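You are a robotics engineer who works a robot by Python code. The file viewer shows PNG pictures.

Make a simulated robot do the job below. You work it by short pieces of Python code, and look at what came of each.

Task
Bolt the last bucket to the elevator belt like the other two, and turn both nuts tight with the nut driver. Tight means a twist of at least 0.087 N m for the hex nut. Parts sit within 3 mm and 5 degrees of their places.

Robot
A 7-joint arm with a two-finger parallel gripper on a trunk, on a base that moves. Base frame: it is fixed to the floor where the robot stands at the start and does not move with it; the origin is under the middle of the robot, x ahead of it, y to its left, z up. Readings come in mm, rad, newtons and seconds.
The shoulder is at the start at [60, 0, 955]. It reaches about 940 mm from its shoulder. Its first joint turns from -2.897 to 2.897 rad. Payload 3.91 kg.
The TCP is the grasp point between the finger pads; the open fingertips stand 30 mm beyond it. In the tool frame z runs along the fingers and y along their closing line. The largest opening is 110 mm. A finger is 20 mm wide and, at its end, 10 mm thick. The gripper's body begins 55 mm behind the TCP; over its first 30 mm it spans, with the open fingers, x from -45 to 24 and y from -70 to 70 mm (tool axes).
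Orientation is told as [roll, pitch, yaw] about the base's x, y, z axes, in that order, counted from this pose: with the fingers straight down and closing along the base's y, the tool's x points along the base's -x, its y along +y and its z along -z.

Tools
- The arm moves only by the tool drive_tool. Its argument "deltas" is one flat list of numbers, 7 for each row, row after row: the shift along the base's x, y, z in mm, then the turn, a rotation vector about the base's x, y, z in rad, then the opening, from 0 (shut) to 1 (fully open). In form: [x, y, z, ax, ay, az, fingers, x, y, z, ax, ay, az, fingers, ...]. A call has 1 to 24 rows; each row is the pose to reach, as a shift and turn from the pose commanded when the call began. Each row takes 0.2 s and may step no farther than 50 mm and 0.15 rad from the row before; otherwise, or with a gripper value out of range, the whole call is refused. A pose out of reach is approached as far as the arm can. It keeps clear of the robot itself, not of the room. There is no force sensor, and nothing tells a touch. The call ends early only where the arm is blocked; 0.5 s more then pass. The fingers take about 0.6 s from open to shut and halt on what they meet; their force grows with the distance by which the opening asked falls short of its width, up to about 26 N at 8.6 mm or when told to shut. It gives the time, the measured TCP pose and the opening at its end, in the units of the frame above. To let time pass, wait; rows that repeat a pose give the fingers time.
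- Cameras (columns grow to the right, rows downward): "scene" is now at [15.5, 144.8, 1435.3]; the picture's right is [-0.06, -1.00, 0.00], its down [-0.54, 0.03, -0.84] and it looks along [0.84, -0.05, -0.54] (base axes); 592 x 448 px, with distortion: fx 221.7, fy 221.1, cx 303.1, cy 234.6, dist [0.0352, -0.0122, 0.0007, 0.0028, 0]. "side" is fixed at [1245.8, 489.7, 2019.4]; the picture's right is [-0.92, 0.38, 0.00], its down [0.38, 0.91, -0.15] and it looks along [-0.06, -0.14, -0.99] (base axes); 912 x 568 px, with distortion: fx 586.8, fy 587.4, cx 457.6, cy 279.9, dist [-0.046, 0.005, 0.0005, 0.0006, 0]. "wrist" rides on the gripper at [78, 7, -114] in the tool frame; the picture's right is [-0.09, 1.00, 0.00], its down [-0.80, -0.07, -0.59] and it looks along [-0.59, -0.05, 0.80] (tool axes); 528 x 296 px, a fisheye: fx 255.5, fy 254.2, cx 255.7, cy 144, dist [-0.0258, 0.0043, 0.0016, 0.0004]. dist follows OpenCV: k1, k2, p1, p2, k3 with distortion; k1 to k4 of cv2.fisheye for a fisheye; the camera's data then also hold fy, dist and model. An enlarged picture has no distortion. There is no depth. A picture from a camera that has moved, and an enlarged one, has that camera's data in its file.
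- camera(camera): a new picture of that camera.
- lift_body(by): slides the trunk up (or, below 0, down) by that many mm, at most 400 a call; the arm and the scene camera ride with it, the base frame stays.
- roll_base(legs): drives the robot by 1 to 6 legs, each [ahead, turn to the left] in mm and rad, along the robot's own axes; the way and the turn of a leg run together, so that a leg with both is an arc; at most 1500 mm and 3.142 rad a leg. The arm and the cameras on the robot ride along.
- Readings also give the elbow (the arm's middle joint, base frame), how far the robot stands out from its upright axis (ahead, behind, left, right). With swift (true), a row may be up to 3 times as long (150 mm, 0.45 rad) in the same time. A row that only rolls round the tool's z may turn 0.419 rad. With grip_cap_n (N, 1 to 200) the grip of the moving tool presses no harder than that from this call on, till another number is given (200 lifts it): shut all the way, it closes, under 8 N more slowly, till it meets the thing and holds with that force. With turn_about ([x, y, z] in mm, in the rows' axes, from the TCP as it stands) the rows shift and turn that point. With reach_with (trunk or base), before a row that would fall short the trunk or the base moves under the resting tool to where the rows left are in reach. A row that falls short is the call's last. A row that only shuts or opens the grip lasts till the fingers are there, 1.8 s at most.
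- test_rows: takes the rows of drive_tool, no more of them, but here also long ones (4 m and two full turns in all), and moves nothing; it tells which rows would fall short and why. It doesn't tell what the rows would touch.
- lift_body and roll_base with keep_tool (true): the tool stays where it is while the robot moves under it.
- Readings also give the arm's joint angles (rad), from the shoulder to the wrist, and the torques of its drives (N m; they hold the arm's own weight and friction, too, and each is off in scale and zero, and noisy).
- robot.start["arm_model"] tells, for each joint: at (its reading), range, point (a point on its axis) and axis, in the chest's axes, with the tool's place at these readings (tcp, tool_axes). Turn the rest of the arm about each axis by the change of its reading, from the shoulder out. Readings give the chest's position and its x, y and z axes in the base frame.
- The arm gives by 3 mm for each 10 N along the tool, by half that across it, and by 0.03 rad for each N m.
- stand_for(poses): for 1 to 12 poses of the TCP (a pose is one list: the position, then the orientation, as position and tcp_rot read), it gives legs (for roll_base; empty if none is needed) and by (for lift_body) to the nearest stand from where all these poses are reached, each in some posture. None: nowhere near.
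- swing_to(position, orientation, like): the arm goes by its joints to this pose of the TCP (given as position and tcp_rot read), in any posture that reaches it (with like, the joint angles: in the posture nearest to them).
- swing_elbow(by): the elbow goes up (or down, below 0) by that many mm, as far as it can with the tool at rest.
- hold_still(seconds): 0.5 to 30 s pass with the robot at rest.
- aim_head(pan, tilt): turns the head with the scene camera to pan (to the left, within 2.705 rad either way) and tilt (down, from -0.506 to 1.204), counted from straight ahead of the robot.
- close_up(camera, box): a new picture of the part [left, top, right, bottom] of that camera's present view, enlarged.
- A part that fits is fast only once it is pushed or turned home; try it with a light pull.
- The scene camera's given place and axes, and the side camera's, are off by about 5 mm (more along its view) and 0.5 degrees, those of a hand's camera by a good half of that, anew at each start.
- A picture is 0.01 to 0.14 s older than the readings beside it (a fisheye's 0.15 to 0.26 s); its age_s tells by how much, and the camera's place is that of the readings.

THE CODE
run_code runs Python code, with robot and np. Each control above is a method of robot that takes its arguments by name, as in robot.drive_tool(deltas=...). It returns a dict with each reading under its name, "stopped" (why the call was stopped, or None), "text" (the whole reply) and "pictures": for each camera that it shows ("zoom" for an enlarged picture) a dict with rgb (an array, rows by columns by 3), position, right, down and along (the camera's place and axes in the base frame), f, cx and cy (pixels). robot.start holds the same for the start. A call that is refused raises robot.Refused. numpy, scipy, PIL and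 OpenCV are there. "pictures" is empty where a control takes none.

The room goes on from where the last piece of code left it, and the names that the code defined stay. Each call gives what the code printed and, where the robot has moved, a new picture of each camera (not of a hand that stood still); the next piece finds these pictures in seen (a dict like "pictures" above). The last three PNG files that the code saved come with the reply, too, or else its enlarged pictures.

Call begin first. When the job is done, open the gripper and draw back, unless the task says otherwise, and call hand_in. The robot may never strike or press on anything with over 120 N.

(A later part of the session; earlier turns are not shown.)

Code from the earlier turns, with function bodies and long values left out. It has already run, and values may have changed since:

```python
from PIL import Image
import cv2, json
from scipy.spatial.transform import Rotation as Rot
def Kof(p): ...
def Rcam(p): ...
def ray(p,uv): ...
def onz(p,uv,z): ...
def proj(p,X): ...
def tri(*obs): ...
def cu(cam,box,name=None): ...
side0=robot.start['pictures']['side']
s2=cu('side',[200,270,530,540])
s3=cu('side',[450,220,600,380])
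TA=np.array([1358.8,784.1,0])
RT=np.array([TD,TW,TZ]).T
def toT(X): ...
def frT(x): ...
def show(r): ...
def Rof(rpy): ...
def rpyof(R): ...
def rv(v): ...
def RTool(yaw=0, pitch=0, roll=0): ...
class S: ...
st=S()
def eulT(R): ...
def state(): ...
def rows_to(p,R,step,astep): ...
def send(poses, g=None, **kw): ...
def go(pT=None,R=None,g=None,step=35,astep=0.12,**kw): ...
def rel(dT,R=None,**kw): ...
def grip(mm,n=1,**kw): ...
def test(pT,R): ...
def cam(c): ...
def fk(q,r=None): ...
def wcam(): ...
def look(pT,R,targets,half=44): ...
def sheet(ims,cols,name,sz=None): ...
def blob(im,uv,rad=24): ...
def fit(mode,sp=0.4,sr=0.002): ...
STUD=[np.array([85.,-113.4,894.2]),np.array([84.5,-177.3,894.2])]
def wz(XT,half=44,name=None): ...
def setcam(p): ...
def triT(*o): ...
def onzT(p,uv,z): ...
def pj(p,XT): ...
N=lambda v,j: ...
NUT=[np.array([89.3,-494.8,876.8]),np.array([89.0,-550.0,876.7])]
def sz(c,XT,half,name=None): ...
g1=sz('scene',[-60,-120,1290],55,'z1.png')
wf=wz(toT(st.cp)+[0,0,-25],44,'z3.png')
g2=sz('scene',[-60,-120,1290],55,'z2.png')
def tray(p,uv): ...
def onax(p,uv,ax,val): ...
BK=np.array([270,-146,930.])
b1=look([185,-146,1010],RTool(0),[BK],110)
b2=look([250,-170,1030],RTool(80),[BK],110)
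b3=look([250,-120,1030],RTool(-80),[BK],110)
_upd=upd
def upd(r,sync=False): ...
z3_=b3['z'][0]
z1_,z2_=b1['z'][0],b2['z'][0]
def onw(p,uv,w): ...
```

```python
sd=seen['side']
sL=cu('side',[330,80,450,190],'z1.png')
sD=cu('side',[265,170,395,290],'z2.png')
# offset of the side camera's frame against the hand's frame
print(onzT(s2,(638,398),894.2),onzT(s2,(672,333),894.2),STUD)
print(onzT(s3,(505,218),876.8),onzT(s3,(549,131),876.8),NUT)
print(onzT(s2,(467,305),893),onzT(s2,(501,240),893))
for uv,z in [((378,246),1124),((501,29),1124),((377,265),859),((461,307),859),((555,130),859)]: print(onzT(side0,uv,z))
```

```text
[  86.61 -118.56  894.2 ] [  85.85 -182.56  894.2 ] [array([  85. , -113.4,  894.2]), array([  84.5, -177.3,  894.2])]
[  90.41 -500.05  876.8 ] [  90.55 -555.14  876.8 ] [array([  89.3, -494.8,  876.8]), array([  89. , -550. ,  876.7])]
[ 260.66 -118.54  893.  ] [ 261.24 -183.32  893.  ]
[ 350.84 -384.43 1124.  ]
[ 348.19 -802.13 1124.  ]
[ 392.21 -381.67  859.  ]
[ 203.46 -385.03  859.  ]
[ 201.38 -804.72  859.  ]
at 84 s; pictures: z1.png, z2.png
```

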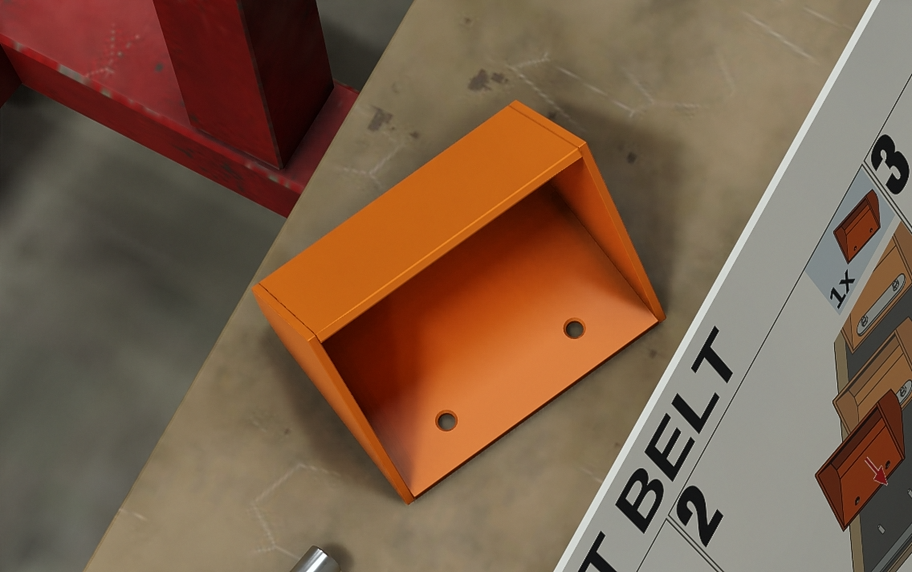

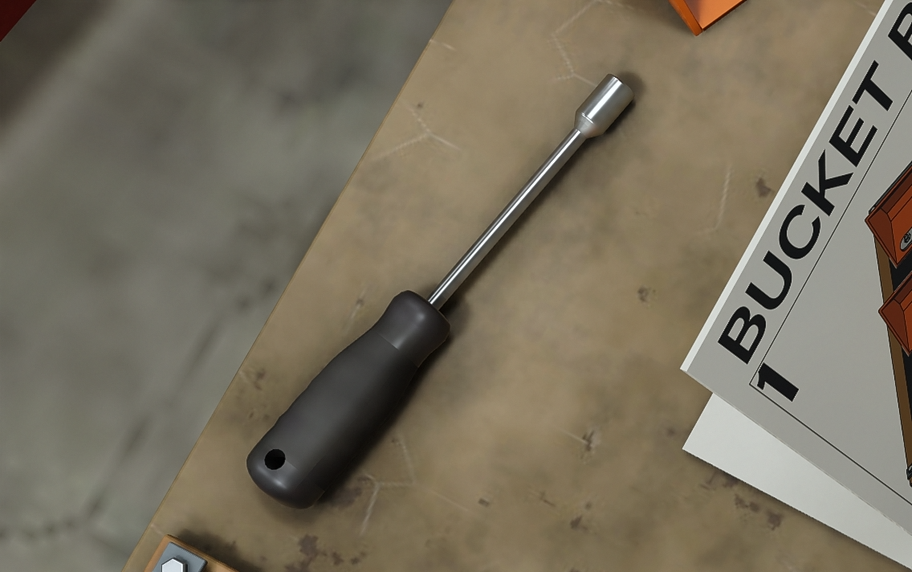

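```python
SO=np.array([-1.2,5.2,0])
hL=onzT(sL,(446.5,420.5),863)+SO;hR=onzT(sL,(574,328),863)+SO
print(hL,hR,np.linalg.norm(hL-hR));u=(hL-hR)/np.linalg.norm(hL-hR);byaw=np.degrees(np.arctan2(-u[0],u[1]));print(byaw)
for nm,uv,z in [('backL',(409,503),859),('backR',(664,320),859),('lipL',(312,337),949),('lipR',(585,141),949),('knL',(252,290),894),('knR',(516,101),894)]: print(nm,onzT(sL,uv,z)+SO)
for nm,uv,z in [('tip',(620,81),866),('neck',(434,307),872),('end',(268,495),875),('hl',(300,397),875),('hr',(370,446),875),('sl',(593,90),866),('sr',(622,115),866)]: print(nm,onzT(sD,uv,z)+SO)
print(onzT(sD,(310,246),859)+SO)
```

```text
[ 475.82 -577.34  863.  ] [ 448.98 -635.28  863.  ] 63.85962991230647
-24.851518688831852
backL [ 473.7  -541.17  859.  ]
backR [ 419.38 -656.42  859.  ]
lipL [ 511.74 -559.72  949.  ]
lipR [ 458.26 -675.03  949.  ]
knL [ 560.48 -580.57  894.  ]
knR [ 506.17 -697.92  894.  ]
tip [ 491.3  -505.93  866.  ]
neck [ 511.15 -381.63  872.  ]
end [ 531.91 -279.33  875.  ]
hl [ 540.92 -321.62  875.  ]
hr [ 504.53 -317.12  875.  ]
sl [ 499.63 -497.03  866.  ]
sr [ 483.2  -493.09  866.  ]
[ 575.55 -381.5   859.  ]
at 84 s; pictures: none, as the robot has not moved
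```

```python
sc2=seen['scene'];sc0=robot.start['pictures']['scene']
print('boom tip',triT((sc2,(213,73)),(sc0,(278,123))))
print('boom knee',triT((sc2,(267,55)),(sc0,(299,116))))
for z in (100,): print('legs',onzT(side0,(295,90),z),onzT(side0,(58,370),z),onzT(side0,(280,500),z))
for z in (1300,1500,1700): print('boom',z,onzT(side0,(45,0),z),onzT(side0,(0,110),z),'hook',onzT(side0,(8,395),z-400))
def ond(p,uv,dd):
    o,d=ray(p,uv);o=toT(o);d=d@RT;return o+d*(dd-o[0])/d[0]
t=onzT(sd,(688,510),985);print(t,ond(sd,(676,503),t[0]))
print(toT([*st.r['robot x, y, heading'][:2],0]),np.degrees(st.r['robot x, y, heading'][2])+50.15)
```

```text
boom tip (array([ 883.42,  201.29, 1211.99]), array([1.62, 1.62]))
boom knee (array([ 856.54,  -90.15, 1287.64]), array([4.4, 4.4]))
legs [1106.1  -862.82  100.  ] [1319.32  348.67  100.  ] [459.17 352.41 100.  ]
boom 1300 [ 892.99 -453.11 1300.  ] [ 855.16 -290.36 1300.  ] hook [896.29 176.34 900.  ]
boom 1500 [ 687.43 -403.7  1500.  ] [ 660.12 -286.2  1500.  ] hook [ 763.59   95.63 1100.  ]
boom 1700 [ 481.88 -354.3  1700.  ] [ 465.09 -282.04 1700.  ] hook [ 630.9    14.92 1300.  ]
[-305.67 -244.64  985.  ] [-305.67 -244.12  929.6 ]
[-473.03 -446.11    0.  ] 1.5631789729061936
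at 84 s; pictures: none, as the robot has not moved
```

```python
go([-20,-420,1260],RTool(0),g=26/110)
upd(robot.lift_body(by=12),True)
r=upd(robot.roll_base(legs=[[280,0]]),True);state()
def rob(): 
    r=st.r['robot x, y, heading'];print('robot',toT([r[0],r[1],0]),np.degrees(r[2])+50.15,'arm',toT(fk(st.q)[0][[1,3,5]]))
rob()
print(test([496,-552,909],RTool(-24.85)))
```

```text
t 90.1 pT [ 256.46 -412.17 1271.8 ] cmd [ 256.46 -412.17 1271.8 ] rpy [ 0.23  0.23 -0.04] cmd [ 0.23  0.23 -0.04] gap 26.4 
 q [ 0.32  0.02  0.37  1.83 -0.01  1.29  0.08] tau [ -0.17 -10.37   0.47  -7.27   0.08   0.12  -0.17] trunk [-606.0, 4.0]
robot [-197.85 -442.89    0.  ] 1.5058831933931103 arm [[-134.06 -441.07 1161.28]
 [ -87.96 -440.64 1540.37]
 [ 257.49 -413.51 1478.18]]
every row is in reach
at 90 s; pictures: scene, wrist, side
```

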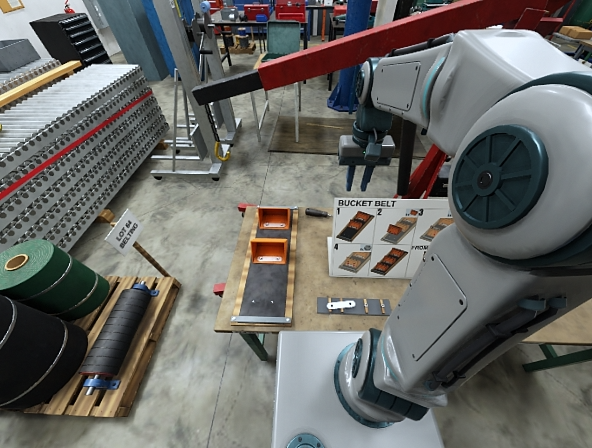

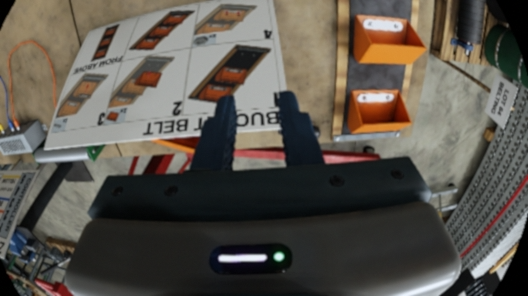

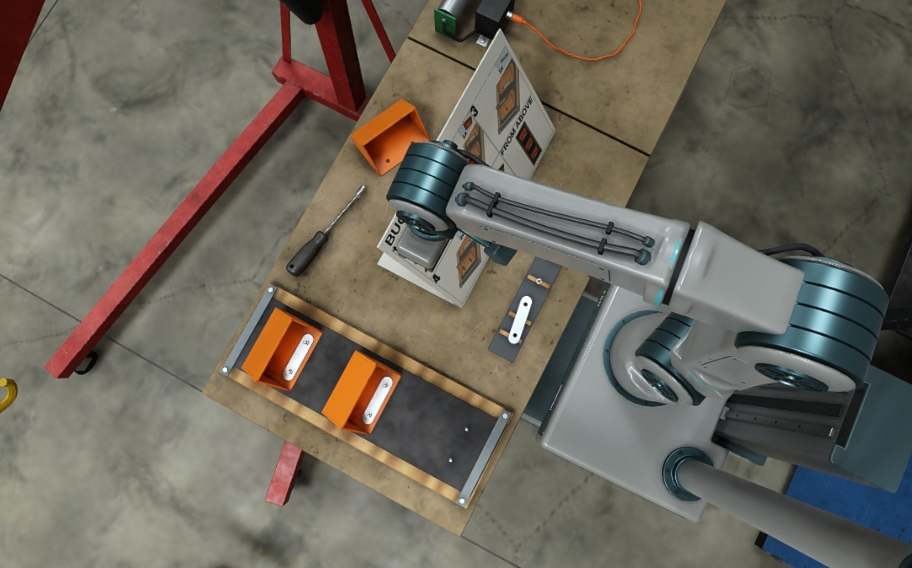

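```python
def clr():
    P=toT(fk(st.q)[0]);a,b=P[3],P[5]
    t=(350-a[0])/(b[0]-a[0]);X=a+t*(b-a);sl=np.arctan2(a[2]-b[2],b[0]-a[0])
    print('elbow',a,'wrist',b,'over the sheet',X,'clear',(X[2]-1124)*np.cos(sl))
go([500,-552,1240],RTool(-24.85));clr()
go([500,-552,1100]);clr()
k1=look([500,-552,1020],RTool(-24.85),[[470,-590,880]],90);clr();state()
Image.fromarray(k1['z'][0]['rgb']).save('z1.png')
```

```text
elbow [ 152.25 -508.04 1403.14] wrist [ 498.69 -553.21 1446.4 ] over the sheet [ 350.   -533.82 1427.83] clear 301.49172627899344
elbow [ 159.54 -519.18 1391.33] wrist [ 499.48 -552.86 1306.24] over the sheet [ 350.   -538.05 1343.66] clear 213.08591389531782
elbow [ 177.59 -522.06 1363.39] wrist [ 500.18 -550.79 1225.44] over the sheet [ 350.   -537.42 1289.66] clear 152.31597860606783
t 95.4 pT [ 500.17 -551.37 1020.9 ] cmd [ 500. -552. 1020.] rpy [ -0.23   0.06 -24.79] cmd [  0.     0.   -24.85] gap 26.4 
 q [ 0.3   0.91  0.19  1.18 -0.18  1.06  0.36] tau [  0.04 -26.39   1.86  -6.8    0.1    0.1   -0.17] trunk [-606.0, 4.0]
at 95 s; pictures: scene, wrist, side, z1.png
```

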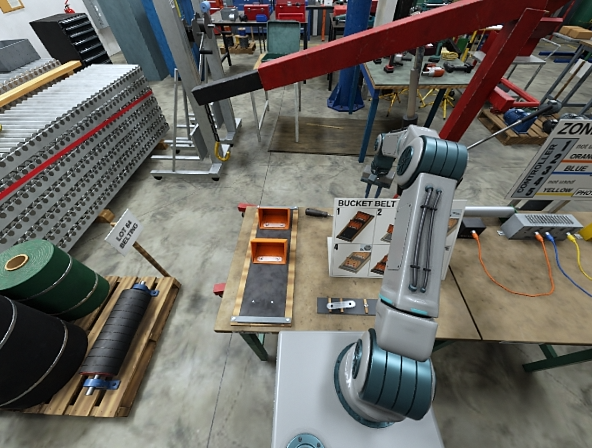

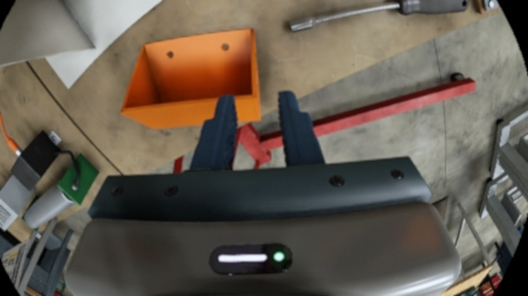

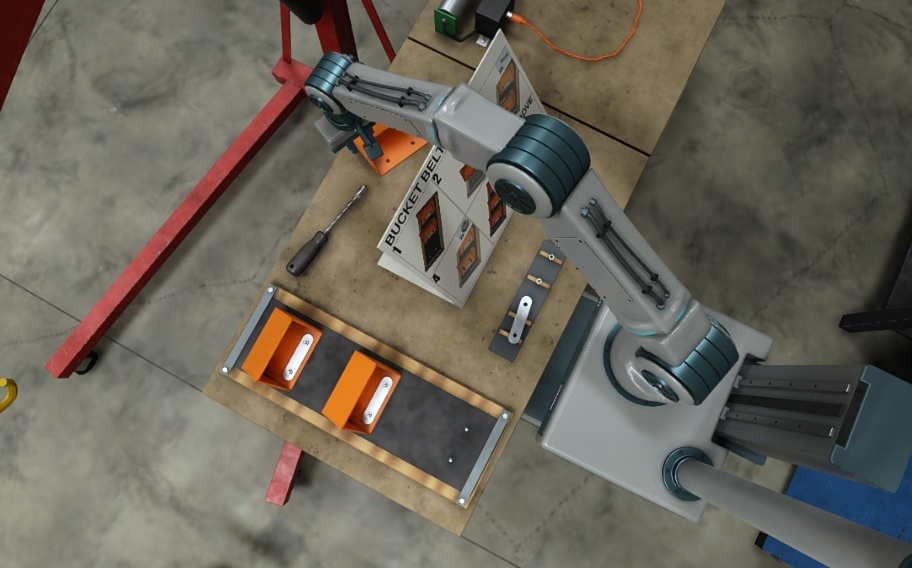

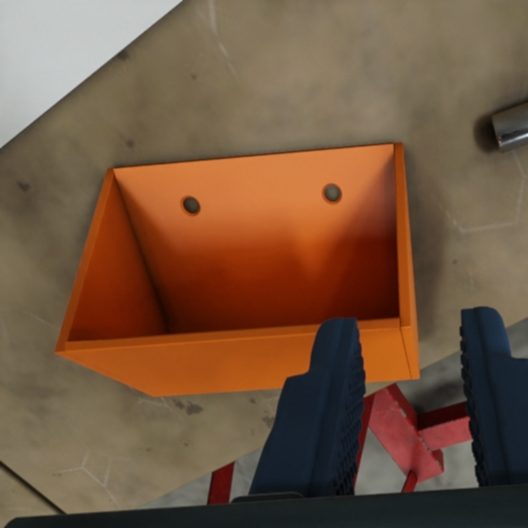

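```python
z=k1['z'][0]
hL=onzT(z,(331.5,194),863);hR=onzT(z,(191,206),863);print(hL,hR,np.linalg.norm(hL-hR))
u=(hL-hR)/np.linalg.norm(hL-hR);byaw=np.degrees(np.arctan2(-u[0],u[1]));hc=(hL+hR)/2;fw=np.array([u[1],-u[0],0]);print(byaw)
B_=np.array([fw,u,[0,0,1]])
for nm,uv,zz in [('backL',(403,143),861),('backLin',(394,144),863),('backR',(107,168),861),('lipLo',(411,325),949.5),('lipLi',(400,326),949.5),('lipinner',(399,318),946.5),('lipR',(55,353),949.5),('lipinR',(68,342),946.5)]:
    print(nm,B_@(onzT(z,uv,zz)-hc))
print(triT((z,(331.5,194)),(sL,(446.5,420.5))))
```

```text
[ 475.32 -577.56  863.  ] [ 448.1 -634.6  863. ] 63.19947081657193
-25.514245866109313
backL [-17.51  64.68  -2.  ]
backLin [-17.78  60.92   0.  ]
backR [-18.04 -63.93  -2.  ]
lipLo [24.19 64.43 86.5 ]
lipLi [24.26 60.63 86.5 ]
lipinner [22.65 60.4  83.5 ]
lipR [ 24.8  -62.18  86.5 ]
lipinR [ 22.36 -57.81  83.5 ]
(array([ 471.58, -574.81,  884.05]), array([2.14, 2.14]))
at 95 s; pictures: none, as the robot has not moved
```

```python
gp=hc+fw*6+u*62.7;gyaw=-25.2
go([gp[0],gp[1],990],RTool(gyaw),g=22/110);clr()
go([gp[0],gp[1],945],step=12);clr();state()
k2=look([gp[0],gp[1],930],RTool(gyaw),[[470,-570,880]],90);clr();state()
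Image.fromarray(k2['z'][0]['rgb']).save('z1.png')
sz('scene',[400,-540,1130],45,'z2.png');
```

```text
elbow [ 181.92 -523.76 1356.41] wrist [ 493.54 -551.33 1194.96] over the sheet [ 350.   -538.63 1269.33] clear 129.03933839364905
elbow [ 193.52 -525.82 1334.42] wrist [ 492.45 -552.65 1150.41] over the sheet [ 350.   -539.86 1238.09] clear 97.15892891313295
t 97.6 pT [ 493.37 -552.34  945.1 ] cmd [ 494.13 -552.08  945.  ] rpy [ -0.23  -0.06 -25.37] cmd [  0.    0.  -25.2] gap 22.3 
 q [ 0.29  1.    0.17  1.24 -0.18  0.92  0.38] tau [ -0.04 -26.77   1.62  -5.93   0.07   0.    -0.17] trunk [-606.0, 4.0]
elbow [ 197.51 -527.02 1326.5 ] wrist [ 492.81 -553.94 1136.75] over the sheet [ 350.   -540.92 1228.51] clear 87.92686617805512
t 98.8 pT [ 493.23 -553.91  932.1 ] cmd [ 494.13 -552.08  930.  ] rpy [ -0.23  -0.06 -25.37] cmd [  0.    0.  -25.2] gap 22.3 
 q [ 0.29  1.02  0.17  1.24 -0.18  0.9   0.38] tau [ -0.06 -26.8    1.76  -6.08   0.1    0.07  -0.17] trunk [-606.0, 4.0]
at 99 s; pictures: scene, wrist, side, z1.png, z2.png
```

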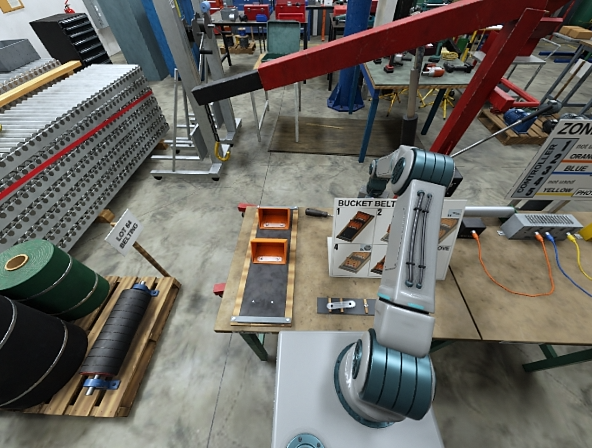

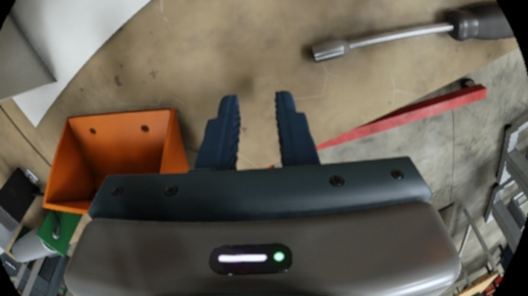

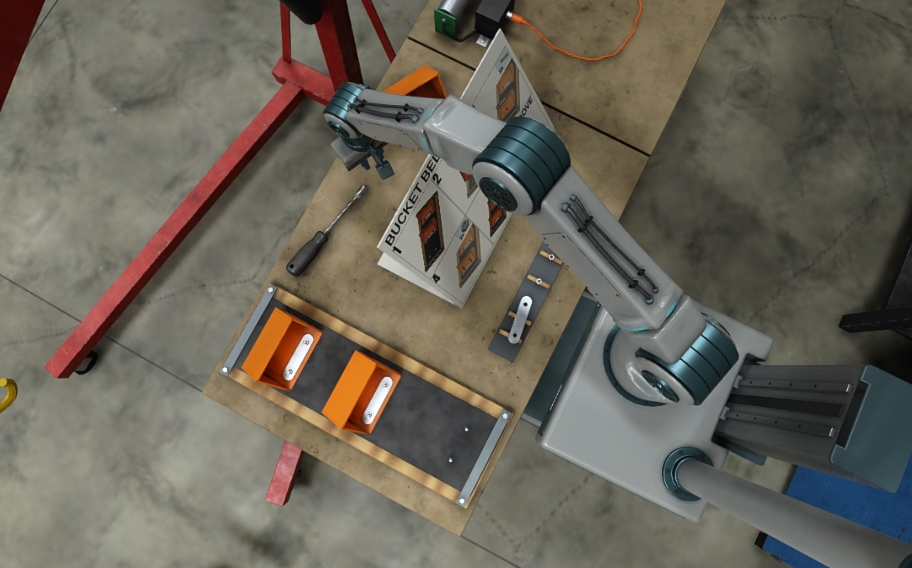

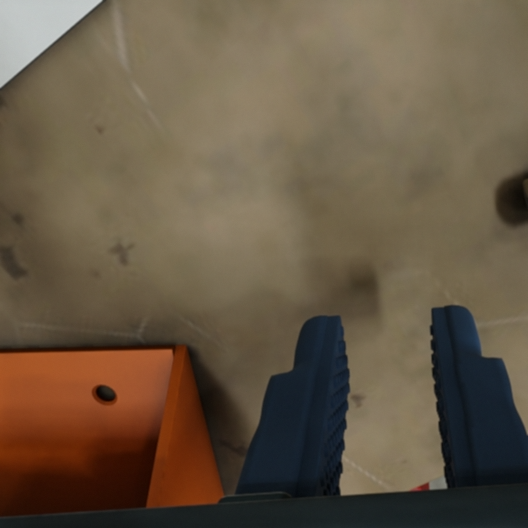

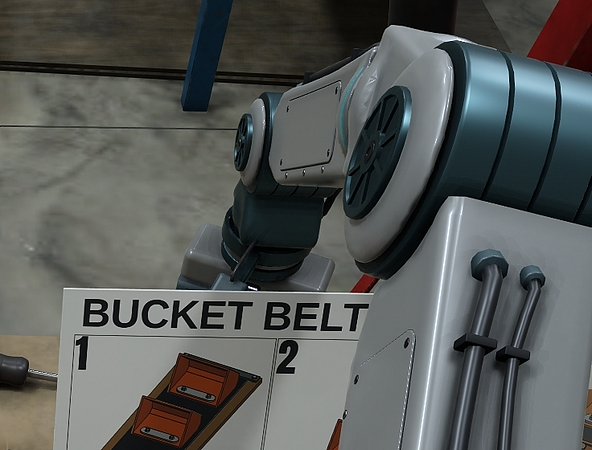

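```python
z=k2['z'][0]
print(onzT(z,(105,395),863),onzT(z,(187,346),861))
wr_=seen['wrist'];print(onzT(wr_,(145,128),863),onzT(wr_,(93,131),863))
go([gp[0],gp[1],1040],step=20)
go([480,-400,1200],RTool(0));state()
sL2=cu('side',[350,40,480,170],'z1.png')
```

```text
[ 475.96 -661.47  863.  ] [ 476.49 -623.78  861.  ]
[ 475.15 -660.88  863.  ] [ 445.29 -715.74  863.  ]
t 102.4 pT [ 477.89 -400.31 1203.2 ] cmd [ 480. -400. 1200.] rpy [-0.23  0.   -0.04] cmd [-0.  0. -0.] gap 22.3 
 q [ 0.13  0.68  0.33  1.1  -0.21  1.4   0.19] tau [  0.11 -23.08   1.8   -7.17   0.16   0.19  -0.24] trunk [-606.0, 4.0]
at 102 s; pictures: scene, wrist, side, z1.png
```

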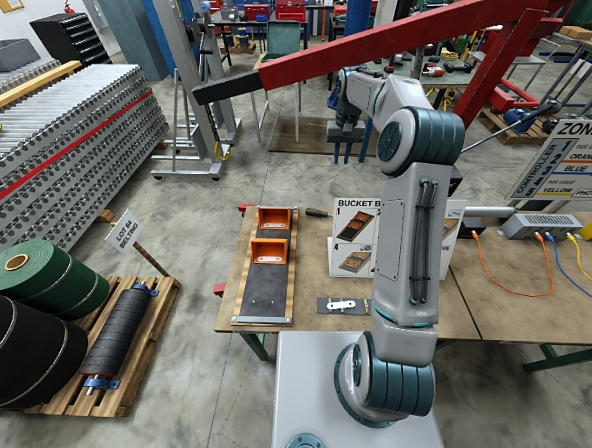

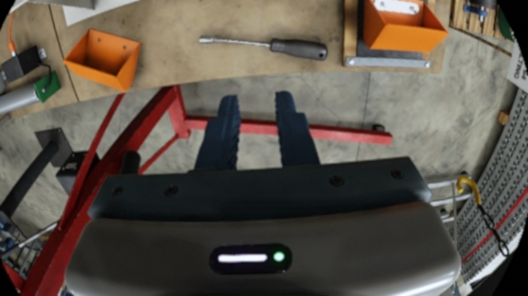

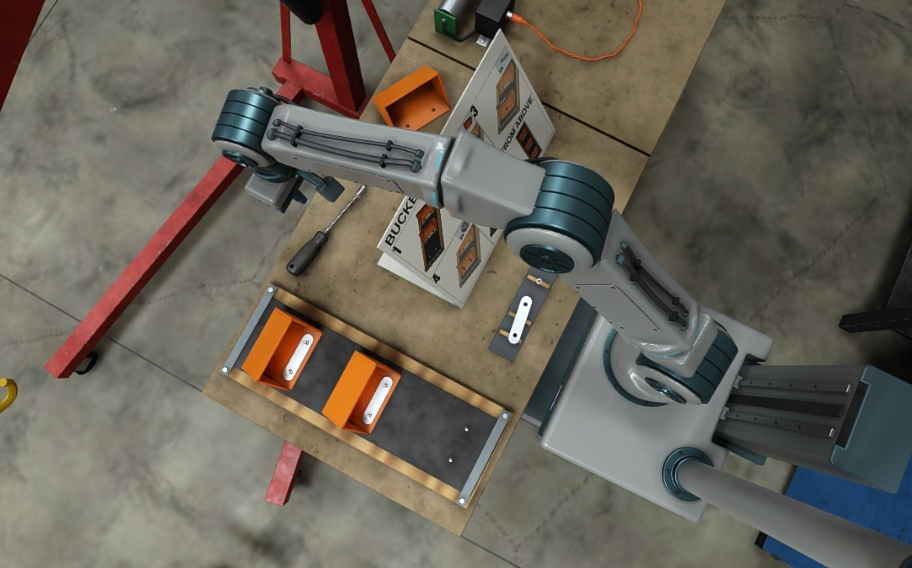

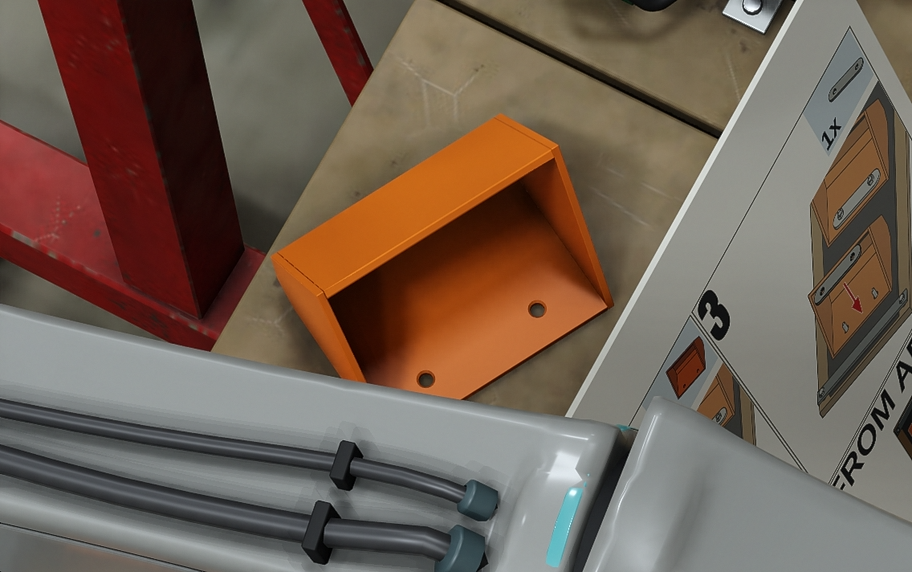

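```python
hL=onzT(sL2,(426,379),863)+SO;hR=onzT(sL2,(537,309),863)+SO
def bframe(hL,hR):
    u=(hL-hR)/np.linalg.norm(hL-hR);byaw=np.degrees(np.arctan2(-u[0],u[1]));hc=(hL+hR)/2;fw=np.array([u[1],-u[0],0])
    print('holes',hL,hR,np.linalg.norm(hL-hR),'yaw',byaw);return hc,fw,u,byaw
hc,fw,u,byaw=bframe(hL,hR)
gp=hc+fw*4+u*62.7
go([gp[0]+5,gp[1],1200],RTool(byaw),g=30/110);clr()
k1=look([gp[0],gp[1],1010],RTool(byaw),[hc+u*20+[0,0,20]],90);clr();state()
Image.fromarray(k1['z'][0]['rgb']).save('z1.png')
```

```text
holes [ 475.62 -663.37  863.  ] [ 445.14 -719.42  863.  ] 63.794628512504985 yaw -28.53482889792974
elbow [ 159.13 -547.65 1378.51] wrist [ 497.74 -640.36 1404.45] over the sheet [ 350.   -599.91 1393.13] clear 268.3447619597156
elbow [ 175.62 -563.92 1348.1 ] wrist [ 492.87 -639.97 1215.78] over the sheet [ 350.   -605.72 1275.37] clear 139.7037467265219
t 106.5 pT [ 492.55 -640.09 1010.8 ] cmd [ 493.85 -638.22 1010.  ] rpy [ -0.23   0.06 -28.52] cmd [  0.     0.   -28.53] gap 30.4 
 q [ 0.42  0.96  0.18  1.11 -0.17  1.08  0.28] tau [ -0.05 -27.21   1.6   -6.83   0.1    0.1   -0.16] trunk [-606.0, 4.0]
at 107 s; pictures: scene, wrist, side, z1.png
```

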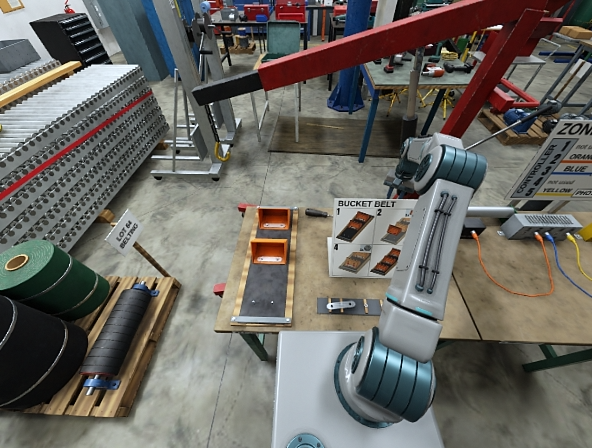

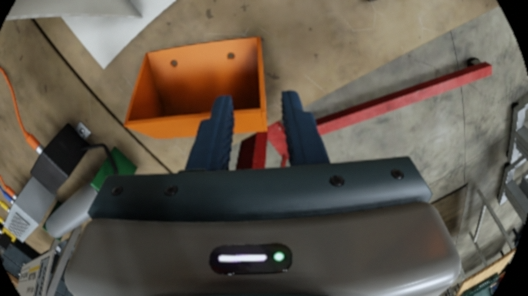

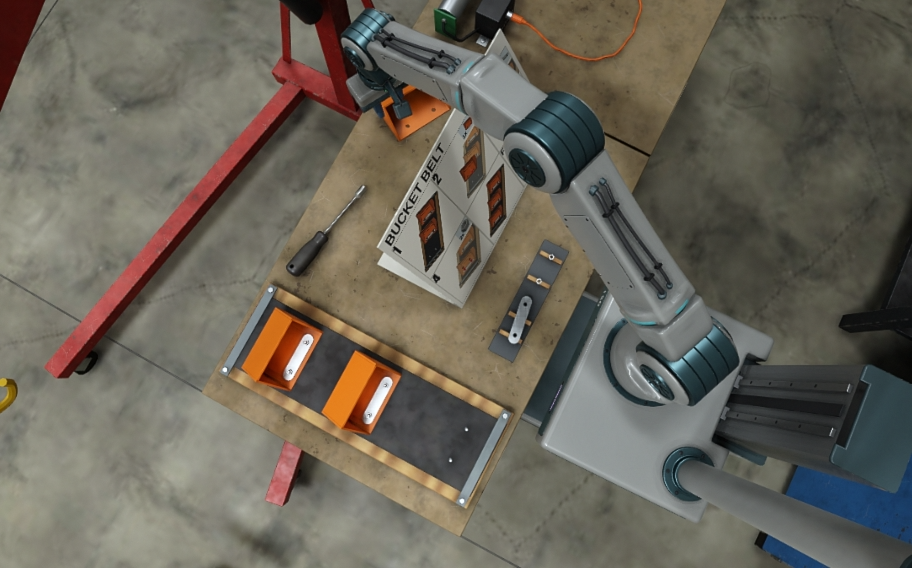

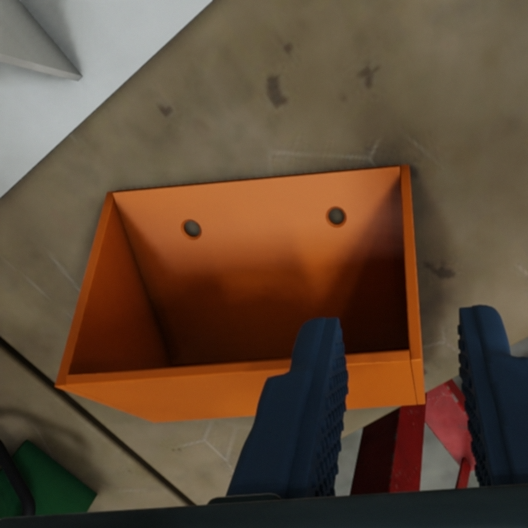

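```python
z=k1['z'][0]
hc,fw,u,byaw=bframe(onzT(z,(336.5,216.5),863),onzT(z,(191.5,229.5),863))
gp=hc+fw*4+u*62.7;print(gp)
def sbox(): return cu('side',[385,95,455,145])
ref=sbox();pR=pj(ref,hc-u*32-SO);print(pR)
def shift(a,b,uv,h=22,s=25):
    u_,v_=int(uv[0]),int(uv[1]);ga=a['rgb'].astype(np.float32);gb=b['rgb'].astype(np.float32)
    m=cv2.matchTemplate(gb[v_-h-s:v_+h+s+1,u_-h-s:u_+h+s+1],ga[v_-h:v_+h+1,u_-h:u_+h+1],cv2.TM_CCOEFF_NORMED)
    _,mx,_,loc=cv2.minMaxLoc(m);return np.array(loc)-s,mx
ims=[]
for zz in (1000,990,982,974,966,958,950,942,934):
    go([gp[0],gp[1],zz],RTool(byaw),step=5)
    b=sbox();d,mx=shift(ref,b,pR);print(zz,d,round(mx,2),toT(st.p)-toT(st.cp))
    ims.append(wz(hc+u*40+[0,0,30],90)['rgb'])
    if np.abs(d).max()>2 or mx<0.6: break
sheet(ims,5,'z1.png',300);clr()
```

```text
holes [ 476.98 -661.61  863.  ] [ 446.14 -717.55  863.  ] 63.883762336614815 yaw -28.8703905857885
[ 495.34 -636.61  863.  ]
[598.9  176.49]
1000 [0 0] 1.0 [-1.32 -1.72 -0.5 ]
990 [0 0] 1.0 [-1.44 -1.87 -0.3 ]
982 [0 0] 1.0 [-0.15 -1.26 -0.3 ]
974 [0 0] 1.0 [-0.42 -1.43  0.8 ]
966 [0 0] 1.0 [-0.73 -1.95 -0.2 ]
958 [0 1] 0.86 [-1.44 -1.09  1.2 ]
950 [0 1] 0.67 [-1.83 -0.77  0.4 ]
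942 [-3  5] 0.48 [-1.32 -1.72  1.2 ]
elbow [ 192.71 -566.99 1313.41] wrist [ 495.07 -638.46 1147.86] over the sheet [ 350.   -604.17 1227.29] clear 90.60261610309176
at 113 s; pictures: scene, wrist, side, z1.png
```

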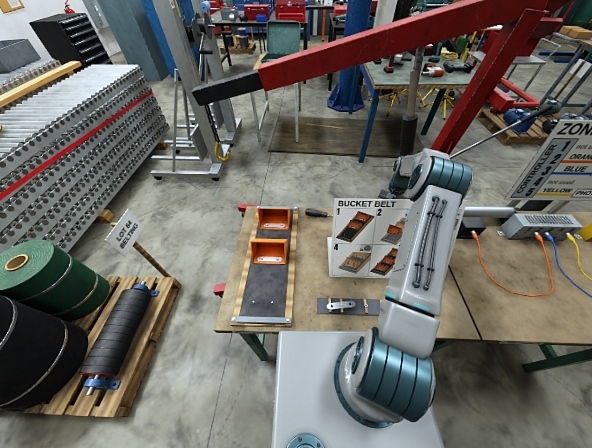

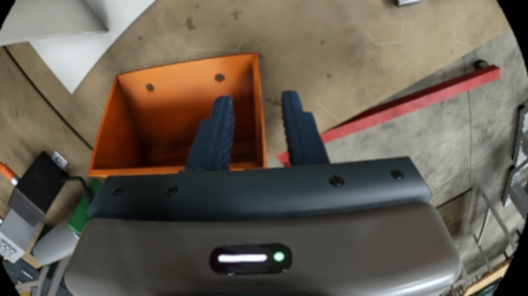

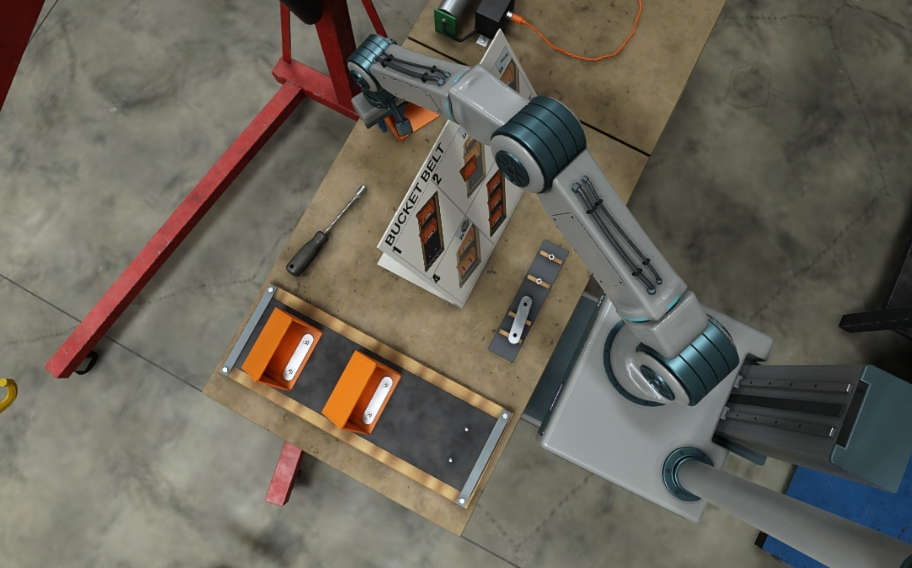

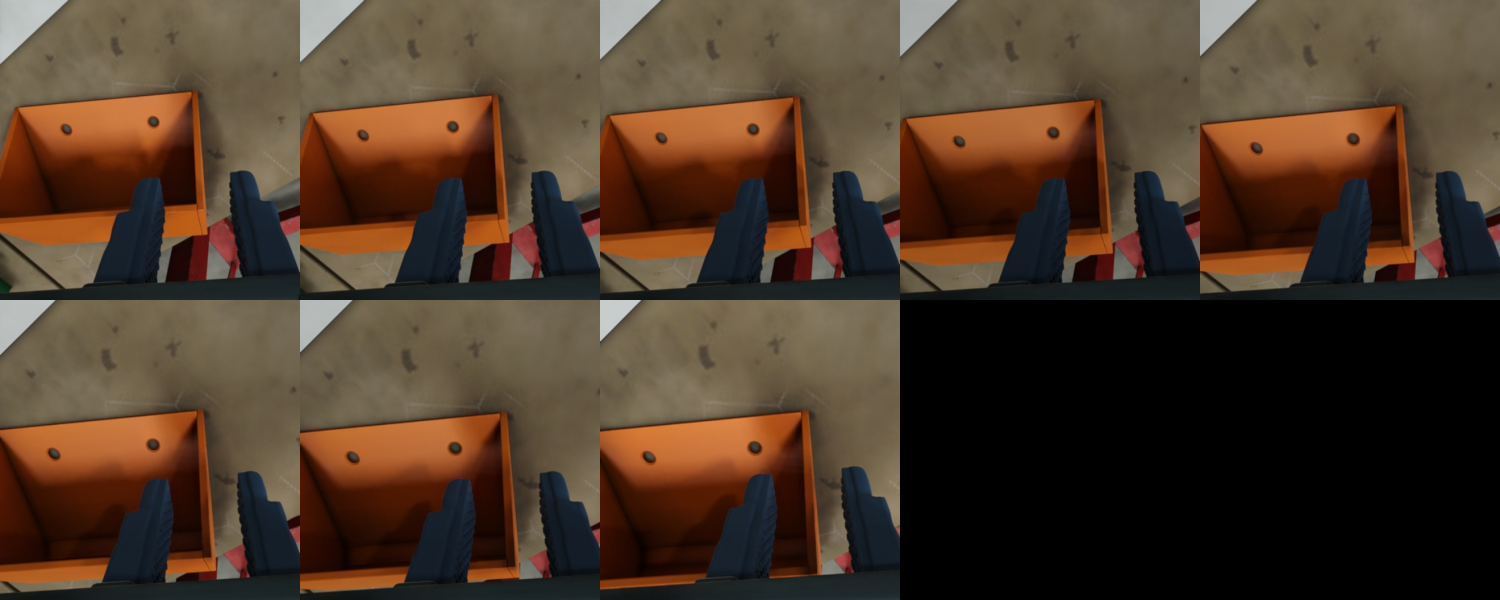

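```python
gp2=gp+[1.0,1.3,0]
for zz in (930,918,907):
    go([gp2[0],gp2[1],zz],step=4)
clr();upd(robot.hold_still(seconds=0.5));state()
k2=wz(hc+u*20+[0,0,10],100,'z1.png')
print(pj(k2,[hc+u*32,hc-u*32]))
```

```text
elbow [ 201.27 -567.71 1292.73] wrist [ 495.9  -636.67 1112.83] over the sheet [ 350.   -602.52 1201.91] clear 66.49715414866367
t 116.7 pT [ 495.92 -635.74  907.9 ] cmd [ 496.34 -635.31  907.  ] rpy [ -0.17  -0.06 -29.15] cmd [  0.     0.   -28.87] gap 30.4 
 q [ 0.4   1.12  0.15  1.1  -0.17  0.93  0.3 ] tau [  0.1  -28.23   1.5   -6.3    0.08   0.08  -0.15] trunk [-606.0, 4.0]
[[357.21 282.66]
 [176.63 298.75]]
at 117 s; pictures: scene, wrist, side, z1.png
```

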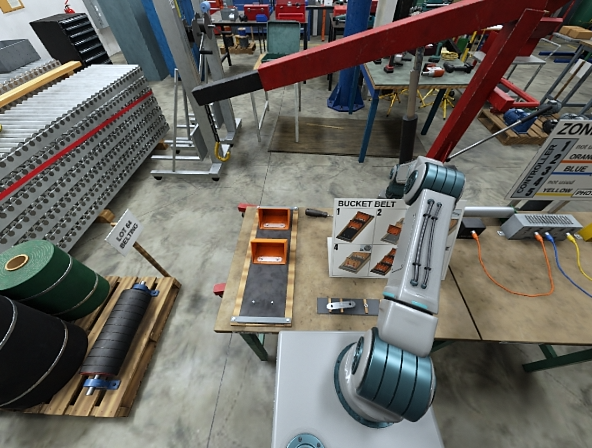

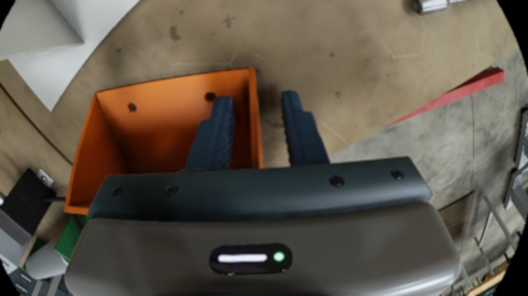

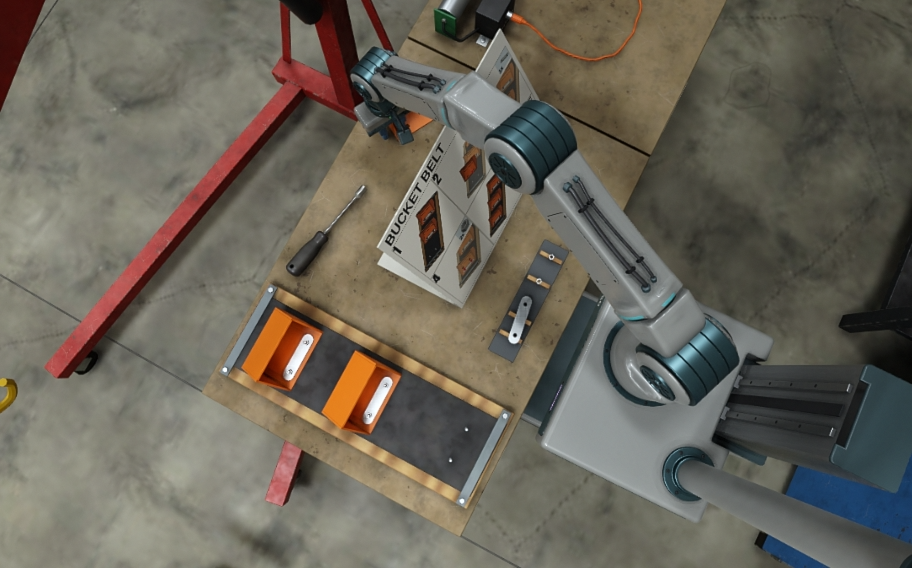

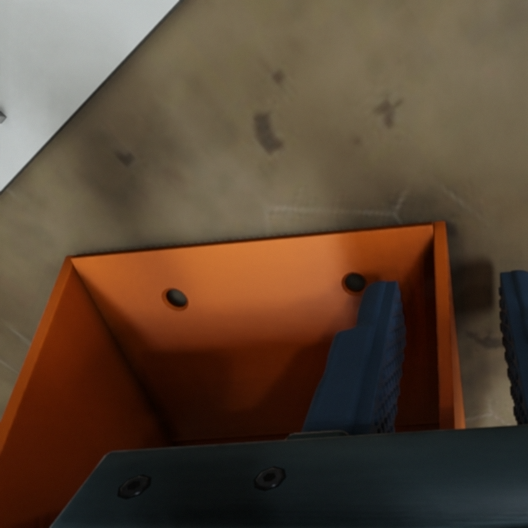

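```python
print(onax(k2,(440,224),2,47),onax(k2,(452,425),0,-14))
grip(14);grip(8);grip(0,2);upd(robot.hold_still(seconds=0.5));state()
def tz(Xt,half=44,name=None):
    return wz(toT(st.cp+st.cR@np.array(Xt,float)),half,name)
h0=tz([4,-63,45],70)
rel([0,0,15],step=4);upd(robot.hold_still(seconds=0.7));state()
h1=tz([4,-63,45],70)
sheet([h0['rgb'],h1['rgb']],2,'z1.png')
```

```text
[20.8  -1.83 47.  ] [-14.    -1.51 -11.89]
t 119.1 pT [ 496.14 -635.79  907.6 ] cmd [ 496.34 -635.31  907.  ] rpy [ -0.06  -0.06 -29.15] cmd [  0.     0.   -28.87] gap 3.4 
 q [ 0.4   1.12  0.15  1.1  -0.17  0.93  0.3 ] tau [ -0.36 -27.45   1.57  -6.27   0.03   0.08  -0.19] trunk [-606.0, 4.0]
t 121.0 pT [ 496.07 -638.21  923.4 ] cmd [ 496.34 -635.31  922.  ] rpy [ -0.06   0.06 -29.15] cmd [  0.     0.   -28.87] gap 3.4 
 q [ 0.4   1.1   0.15  1.1  -0.17  0.95  0.3 ] tau [ -0.16 -28.5    1.45  -6.79   0.01   0.06  -0.16] trunk [-606.0, 4.0]
at 121 s; pictures: scene, wrist, side, z1.png
```

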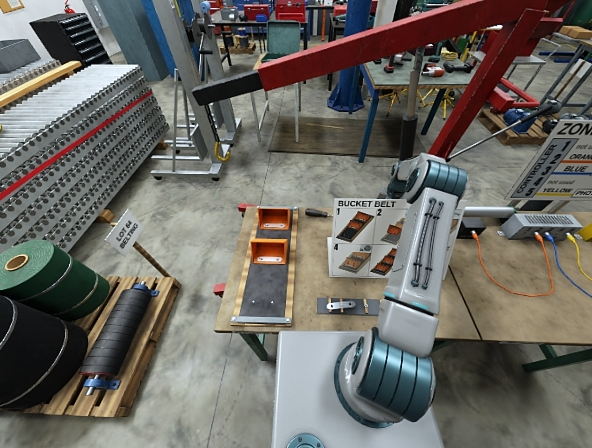

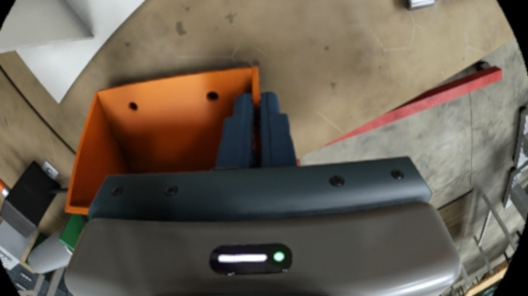

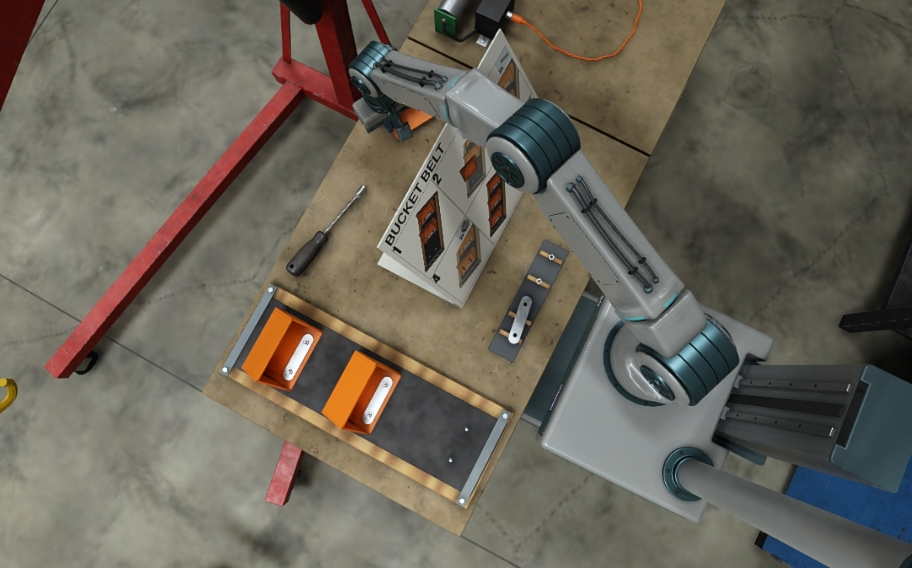

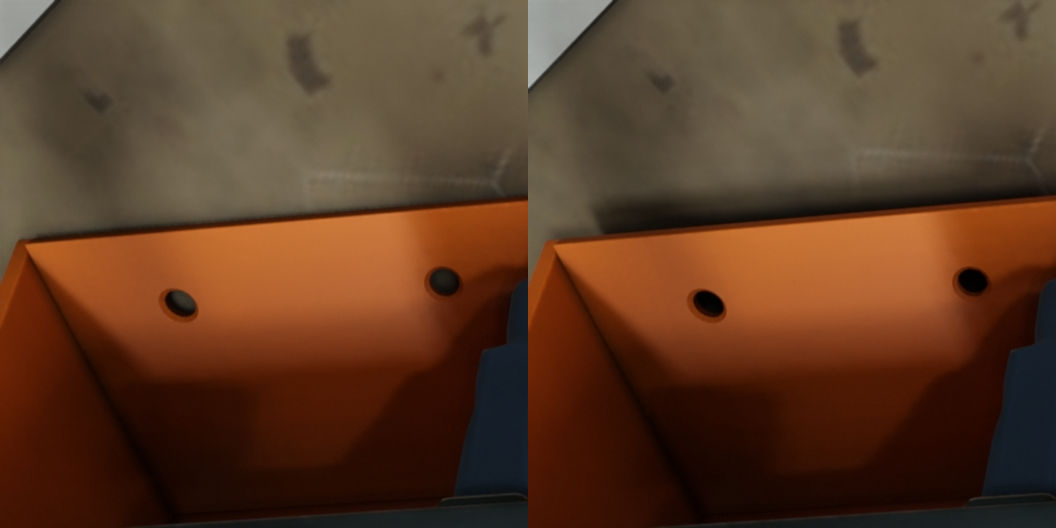

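```python
p=toT(st.cp)
go([p[0]+8,p[1],1060],step=20);go([p[0]+8,p[1],1240],step=30)
go([300,-250,1240],RTool(0),step=30)
go([100,-83,1100],RTool(0),step=30)
go([125,-83,985],RTool(0),step=20);upd(robot.hold_still(seconds=0.7));state();rob()
h2=tz([4,-63,45],70)
sheet([h1['rgb'],h2['rgb']],2,'z1.png')
```

```text
t 133.0 pT [124.51 -84.91 987.9 ] cmd [125. -83. 985.] rpy [ 0.06 -0.11  0.07] cmd [ 0.  0. -0.] gap 3.4 
 q [-0.55  0.57  0.45  2.06 -0.42  0.6   1.32] tau [  0.08 -18.31   2.69  -4.83   0.04   0.16  -0.16] trunk [-606.0, 4.0]
robot [-197.71 -442.88    0.  ] 1.5058831933931103 arm [[-135.15 -441.74 1160.89]
 [  51.8  -299.99 1462.2 ]
 [ 124.04  -84.62 1193.28]]
at 133 s; pictures: scene, wrist, side, z1.png
```

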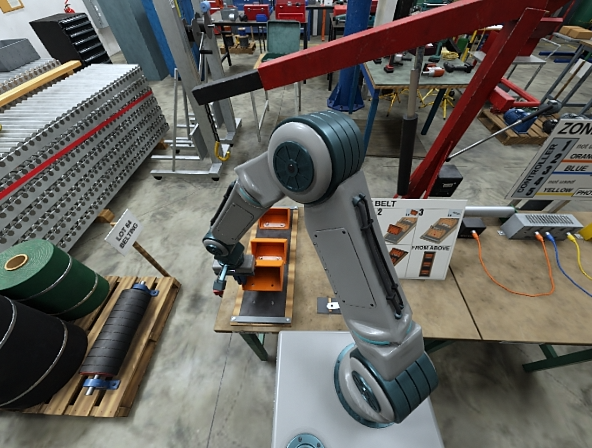

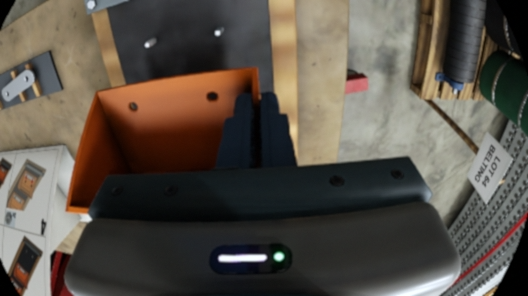

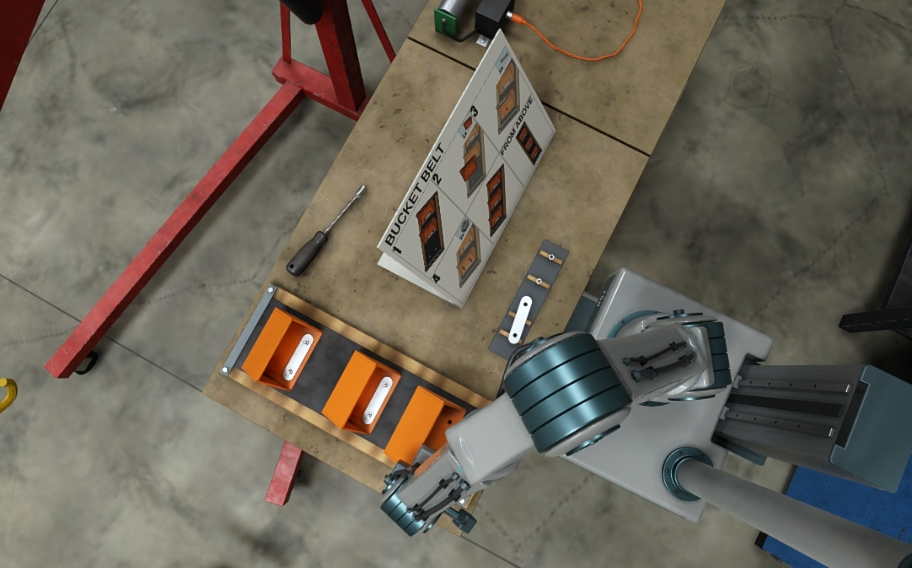

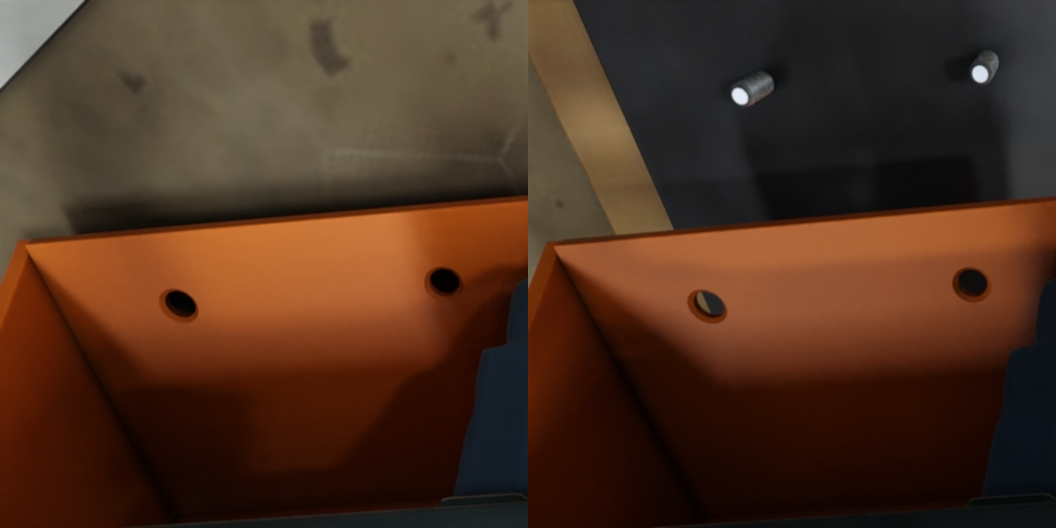

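```python
def ortho(p,c,half=10,n=400,tool=False,grid=2,marks=(),gain=1.0,circ=()):
    # top view of the plane z=c[2]; picture: right = +w (tool y), down = +d (tool -x), like the wrist camera
    s=(np.arange(n)+0.5-n/2)*2*half/n;W_,D_=np.meshgrid(s,s)
    if tool: X=np.stack([c[0]-D_,c[1]+W_,np.full_like(W_,c[2])],-1).reshape(-1,3)@p['tR'].T+p['tp']
    else: X=np.stack([c[0]+D_,c[1]+W_,np.full_like(W_,c[2])],-1).reshape(-1,3)@RT.T+TA
    uv=proj(p,X).reshape(n,n,2).astype(np.float32)
    im=cv2.remap(p['rgb'],uv[...,0],uv[...,1],cv2.INTER_CUBIC)
    if gain!=1: im=(255*(im/255.)**(1/gain)).astype(np.uint8)
    im=np.ascontiguousarray(im);k=n/2/half
    if grid:
        for g in np.arange(-int(half/grid),int(half/grid)+1)*grid:
            a=int(round(n/2+g*k-.5));L=14 if g==0 else 6
            for (x0,y0,x1,y1) in [(a,0,a,L),(a,n-L,a,n),(0,a,L,a),(n-L,a,n,a)]: cv2.line(im,(x0,y0),(x1,y1),(0,255,0),1)
        cv2.drawMarker(im,(n//2,n//2),(0,255,0),cv2.MARKER_CROSS,10,1)
    for r_ in circ: cv2.circle(im,(n*8-8,n*8-8),int(r_*k*16),(0,255,255),1,cv2.LINE_AA,4)
    return im
go([115,-83,947],step=8);upd(robot.hold_still(seconds=0.6));state()
def both(zs):
    a=onax(h2,(970-528,283.5),2,zs);b=onax(h2,(707-528,305),2,zs);return a,b,np.linalg.norm(a-b)
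for zs in (43,45,47): print(both(zs))
a,b,_=both(45)
hA=tz(a+[12,0,0],44);hB=tz(b+[12,0,0],44)
sheet([ortho(hA,a,8,tool=True,circ=[4.35]),ortho(hB,b,8,tool=True,circ=[4.35]),ortho(hA,STUD[0],8,circ=[2]),ortho(hB,STUD[1],8,circ=[2])],4,'z1.png')
```

```text
t 135.0 pT [112.52 -84.14 948.1 ] cmd [115. -83. 947.] rpy [ 0.06 -0.11  0.07] cmd [ 0.  0. -0.] gap 3.4 
 q [-0.63  0.64  0.38  2.08 -0.48  0.5   1.38] tau [  0.02 -19.08   2.62  -4.01   0.04   0.14  -0.17] trunk [-606.0, 4.0]
(array([  4.83, -31.2 ,  43.  ]), array([  5.21, -94.02,  43.  ]), np.float64(62.81876633094409))
(array([  3.93, -31.66,  45.  ]), array([  4.31, -95.27,  45.  ]), np.float64(63.61093236286015))
(array([  3.03, -32.13,  47.  ]), array([  3.42, -96.53,  47.  ]), np.float64(64.40309839477621))
at 135 s; pictures: scene, wrist, side, z1.png
```

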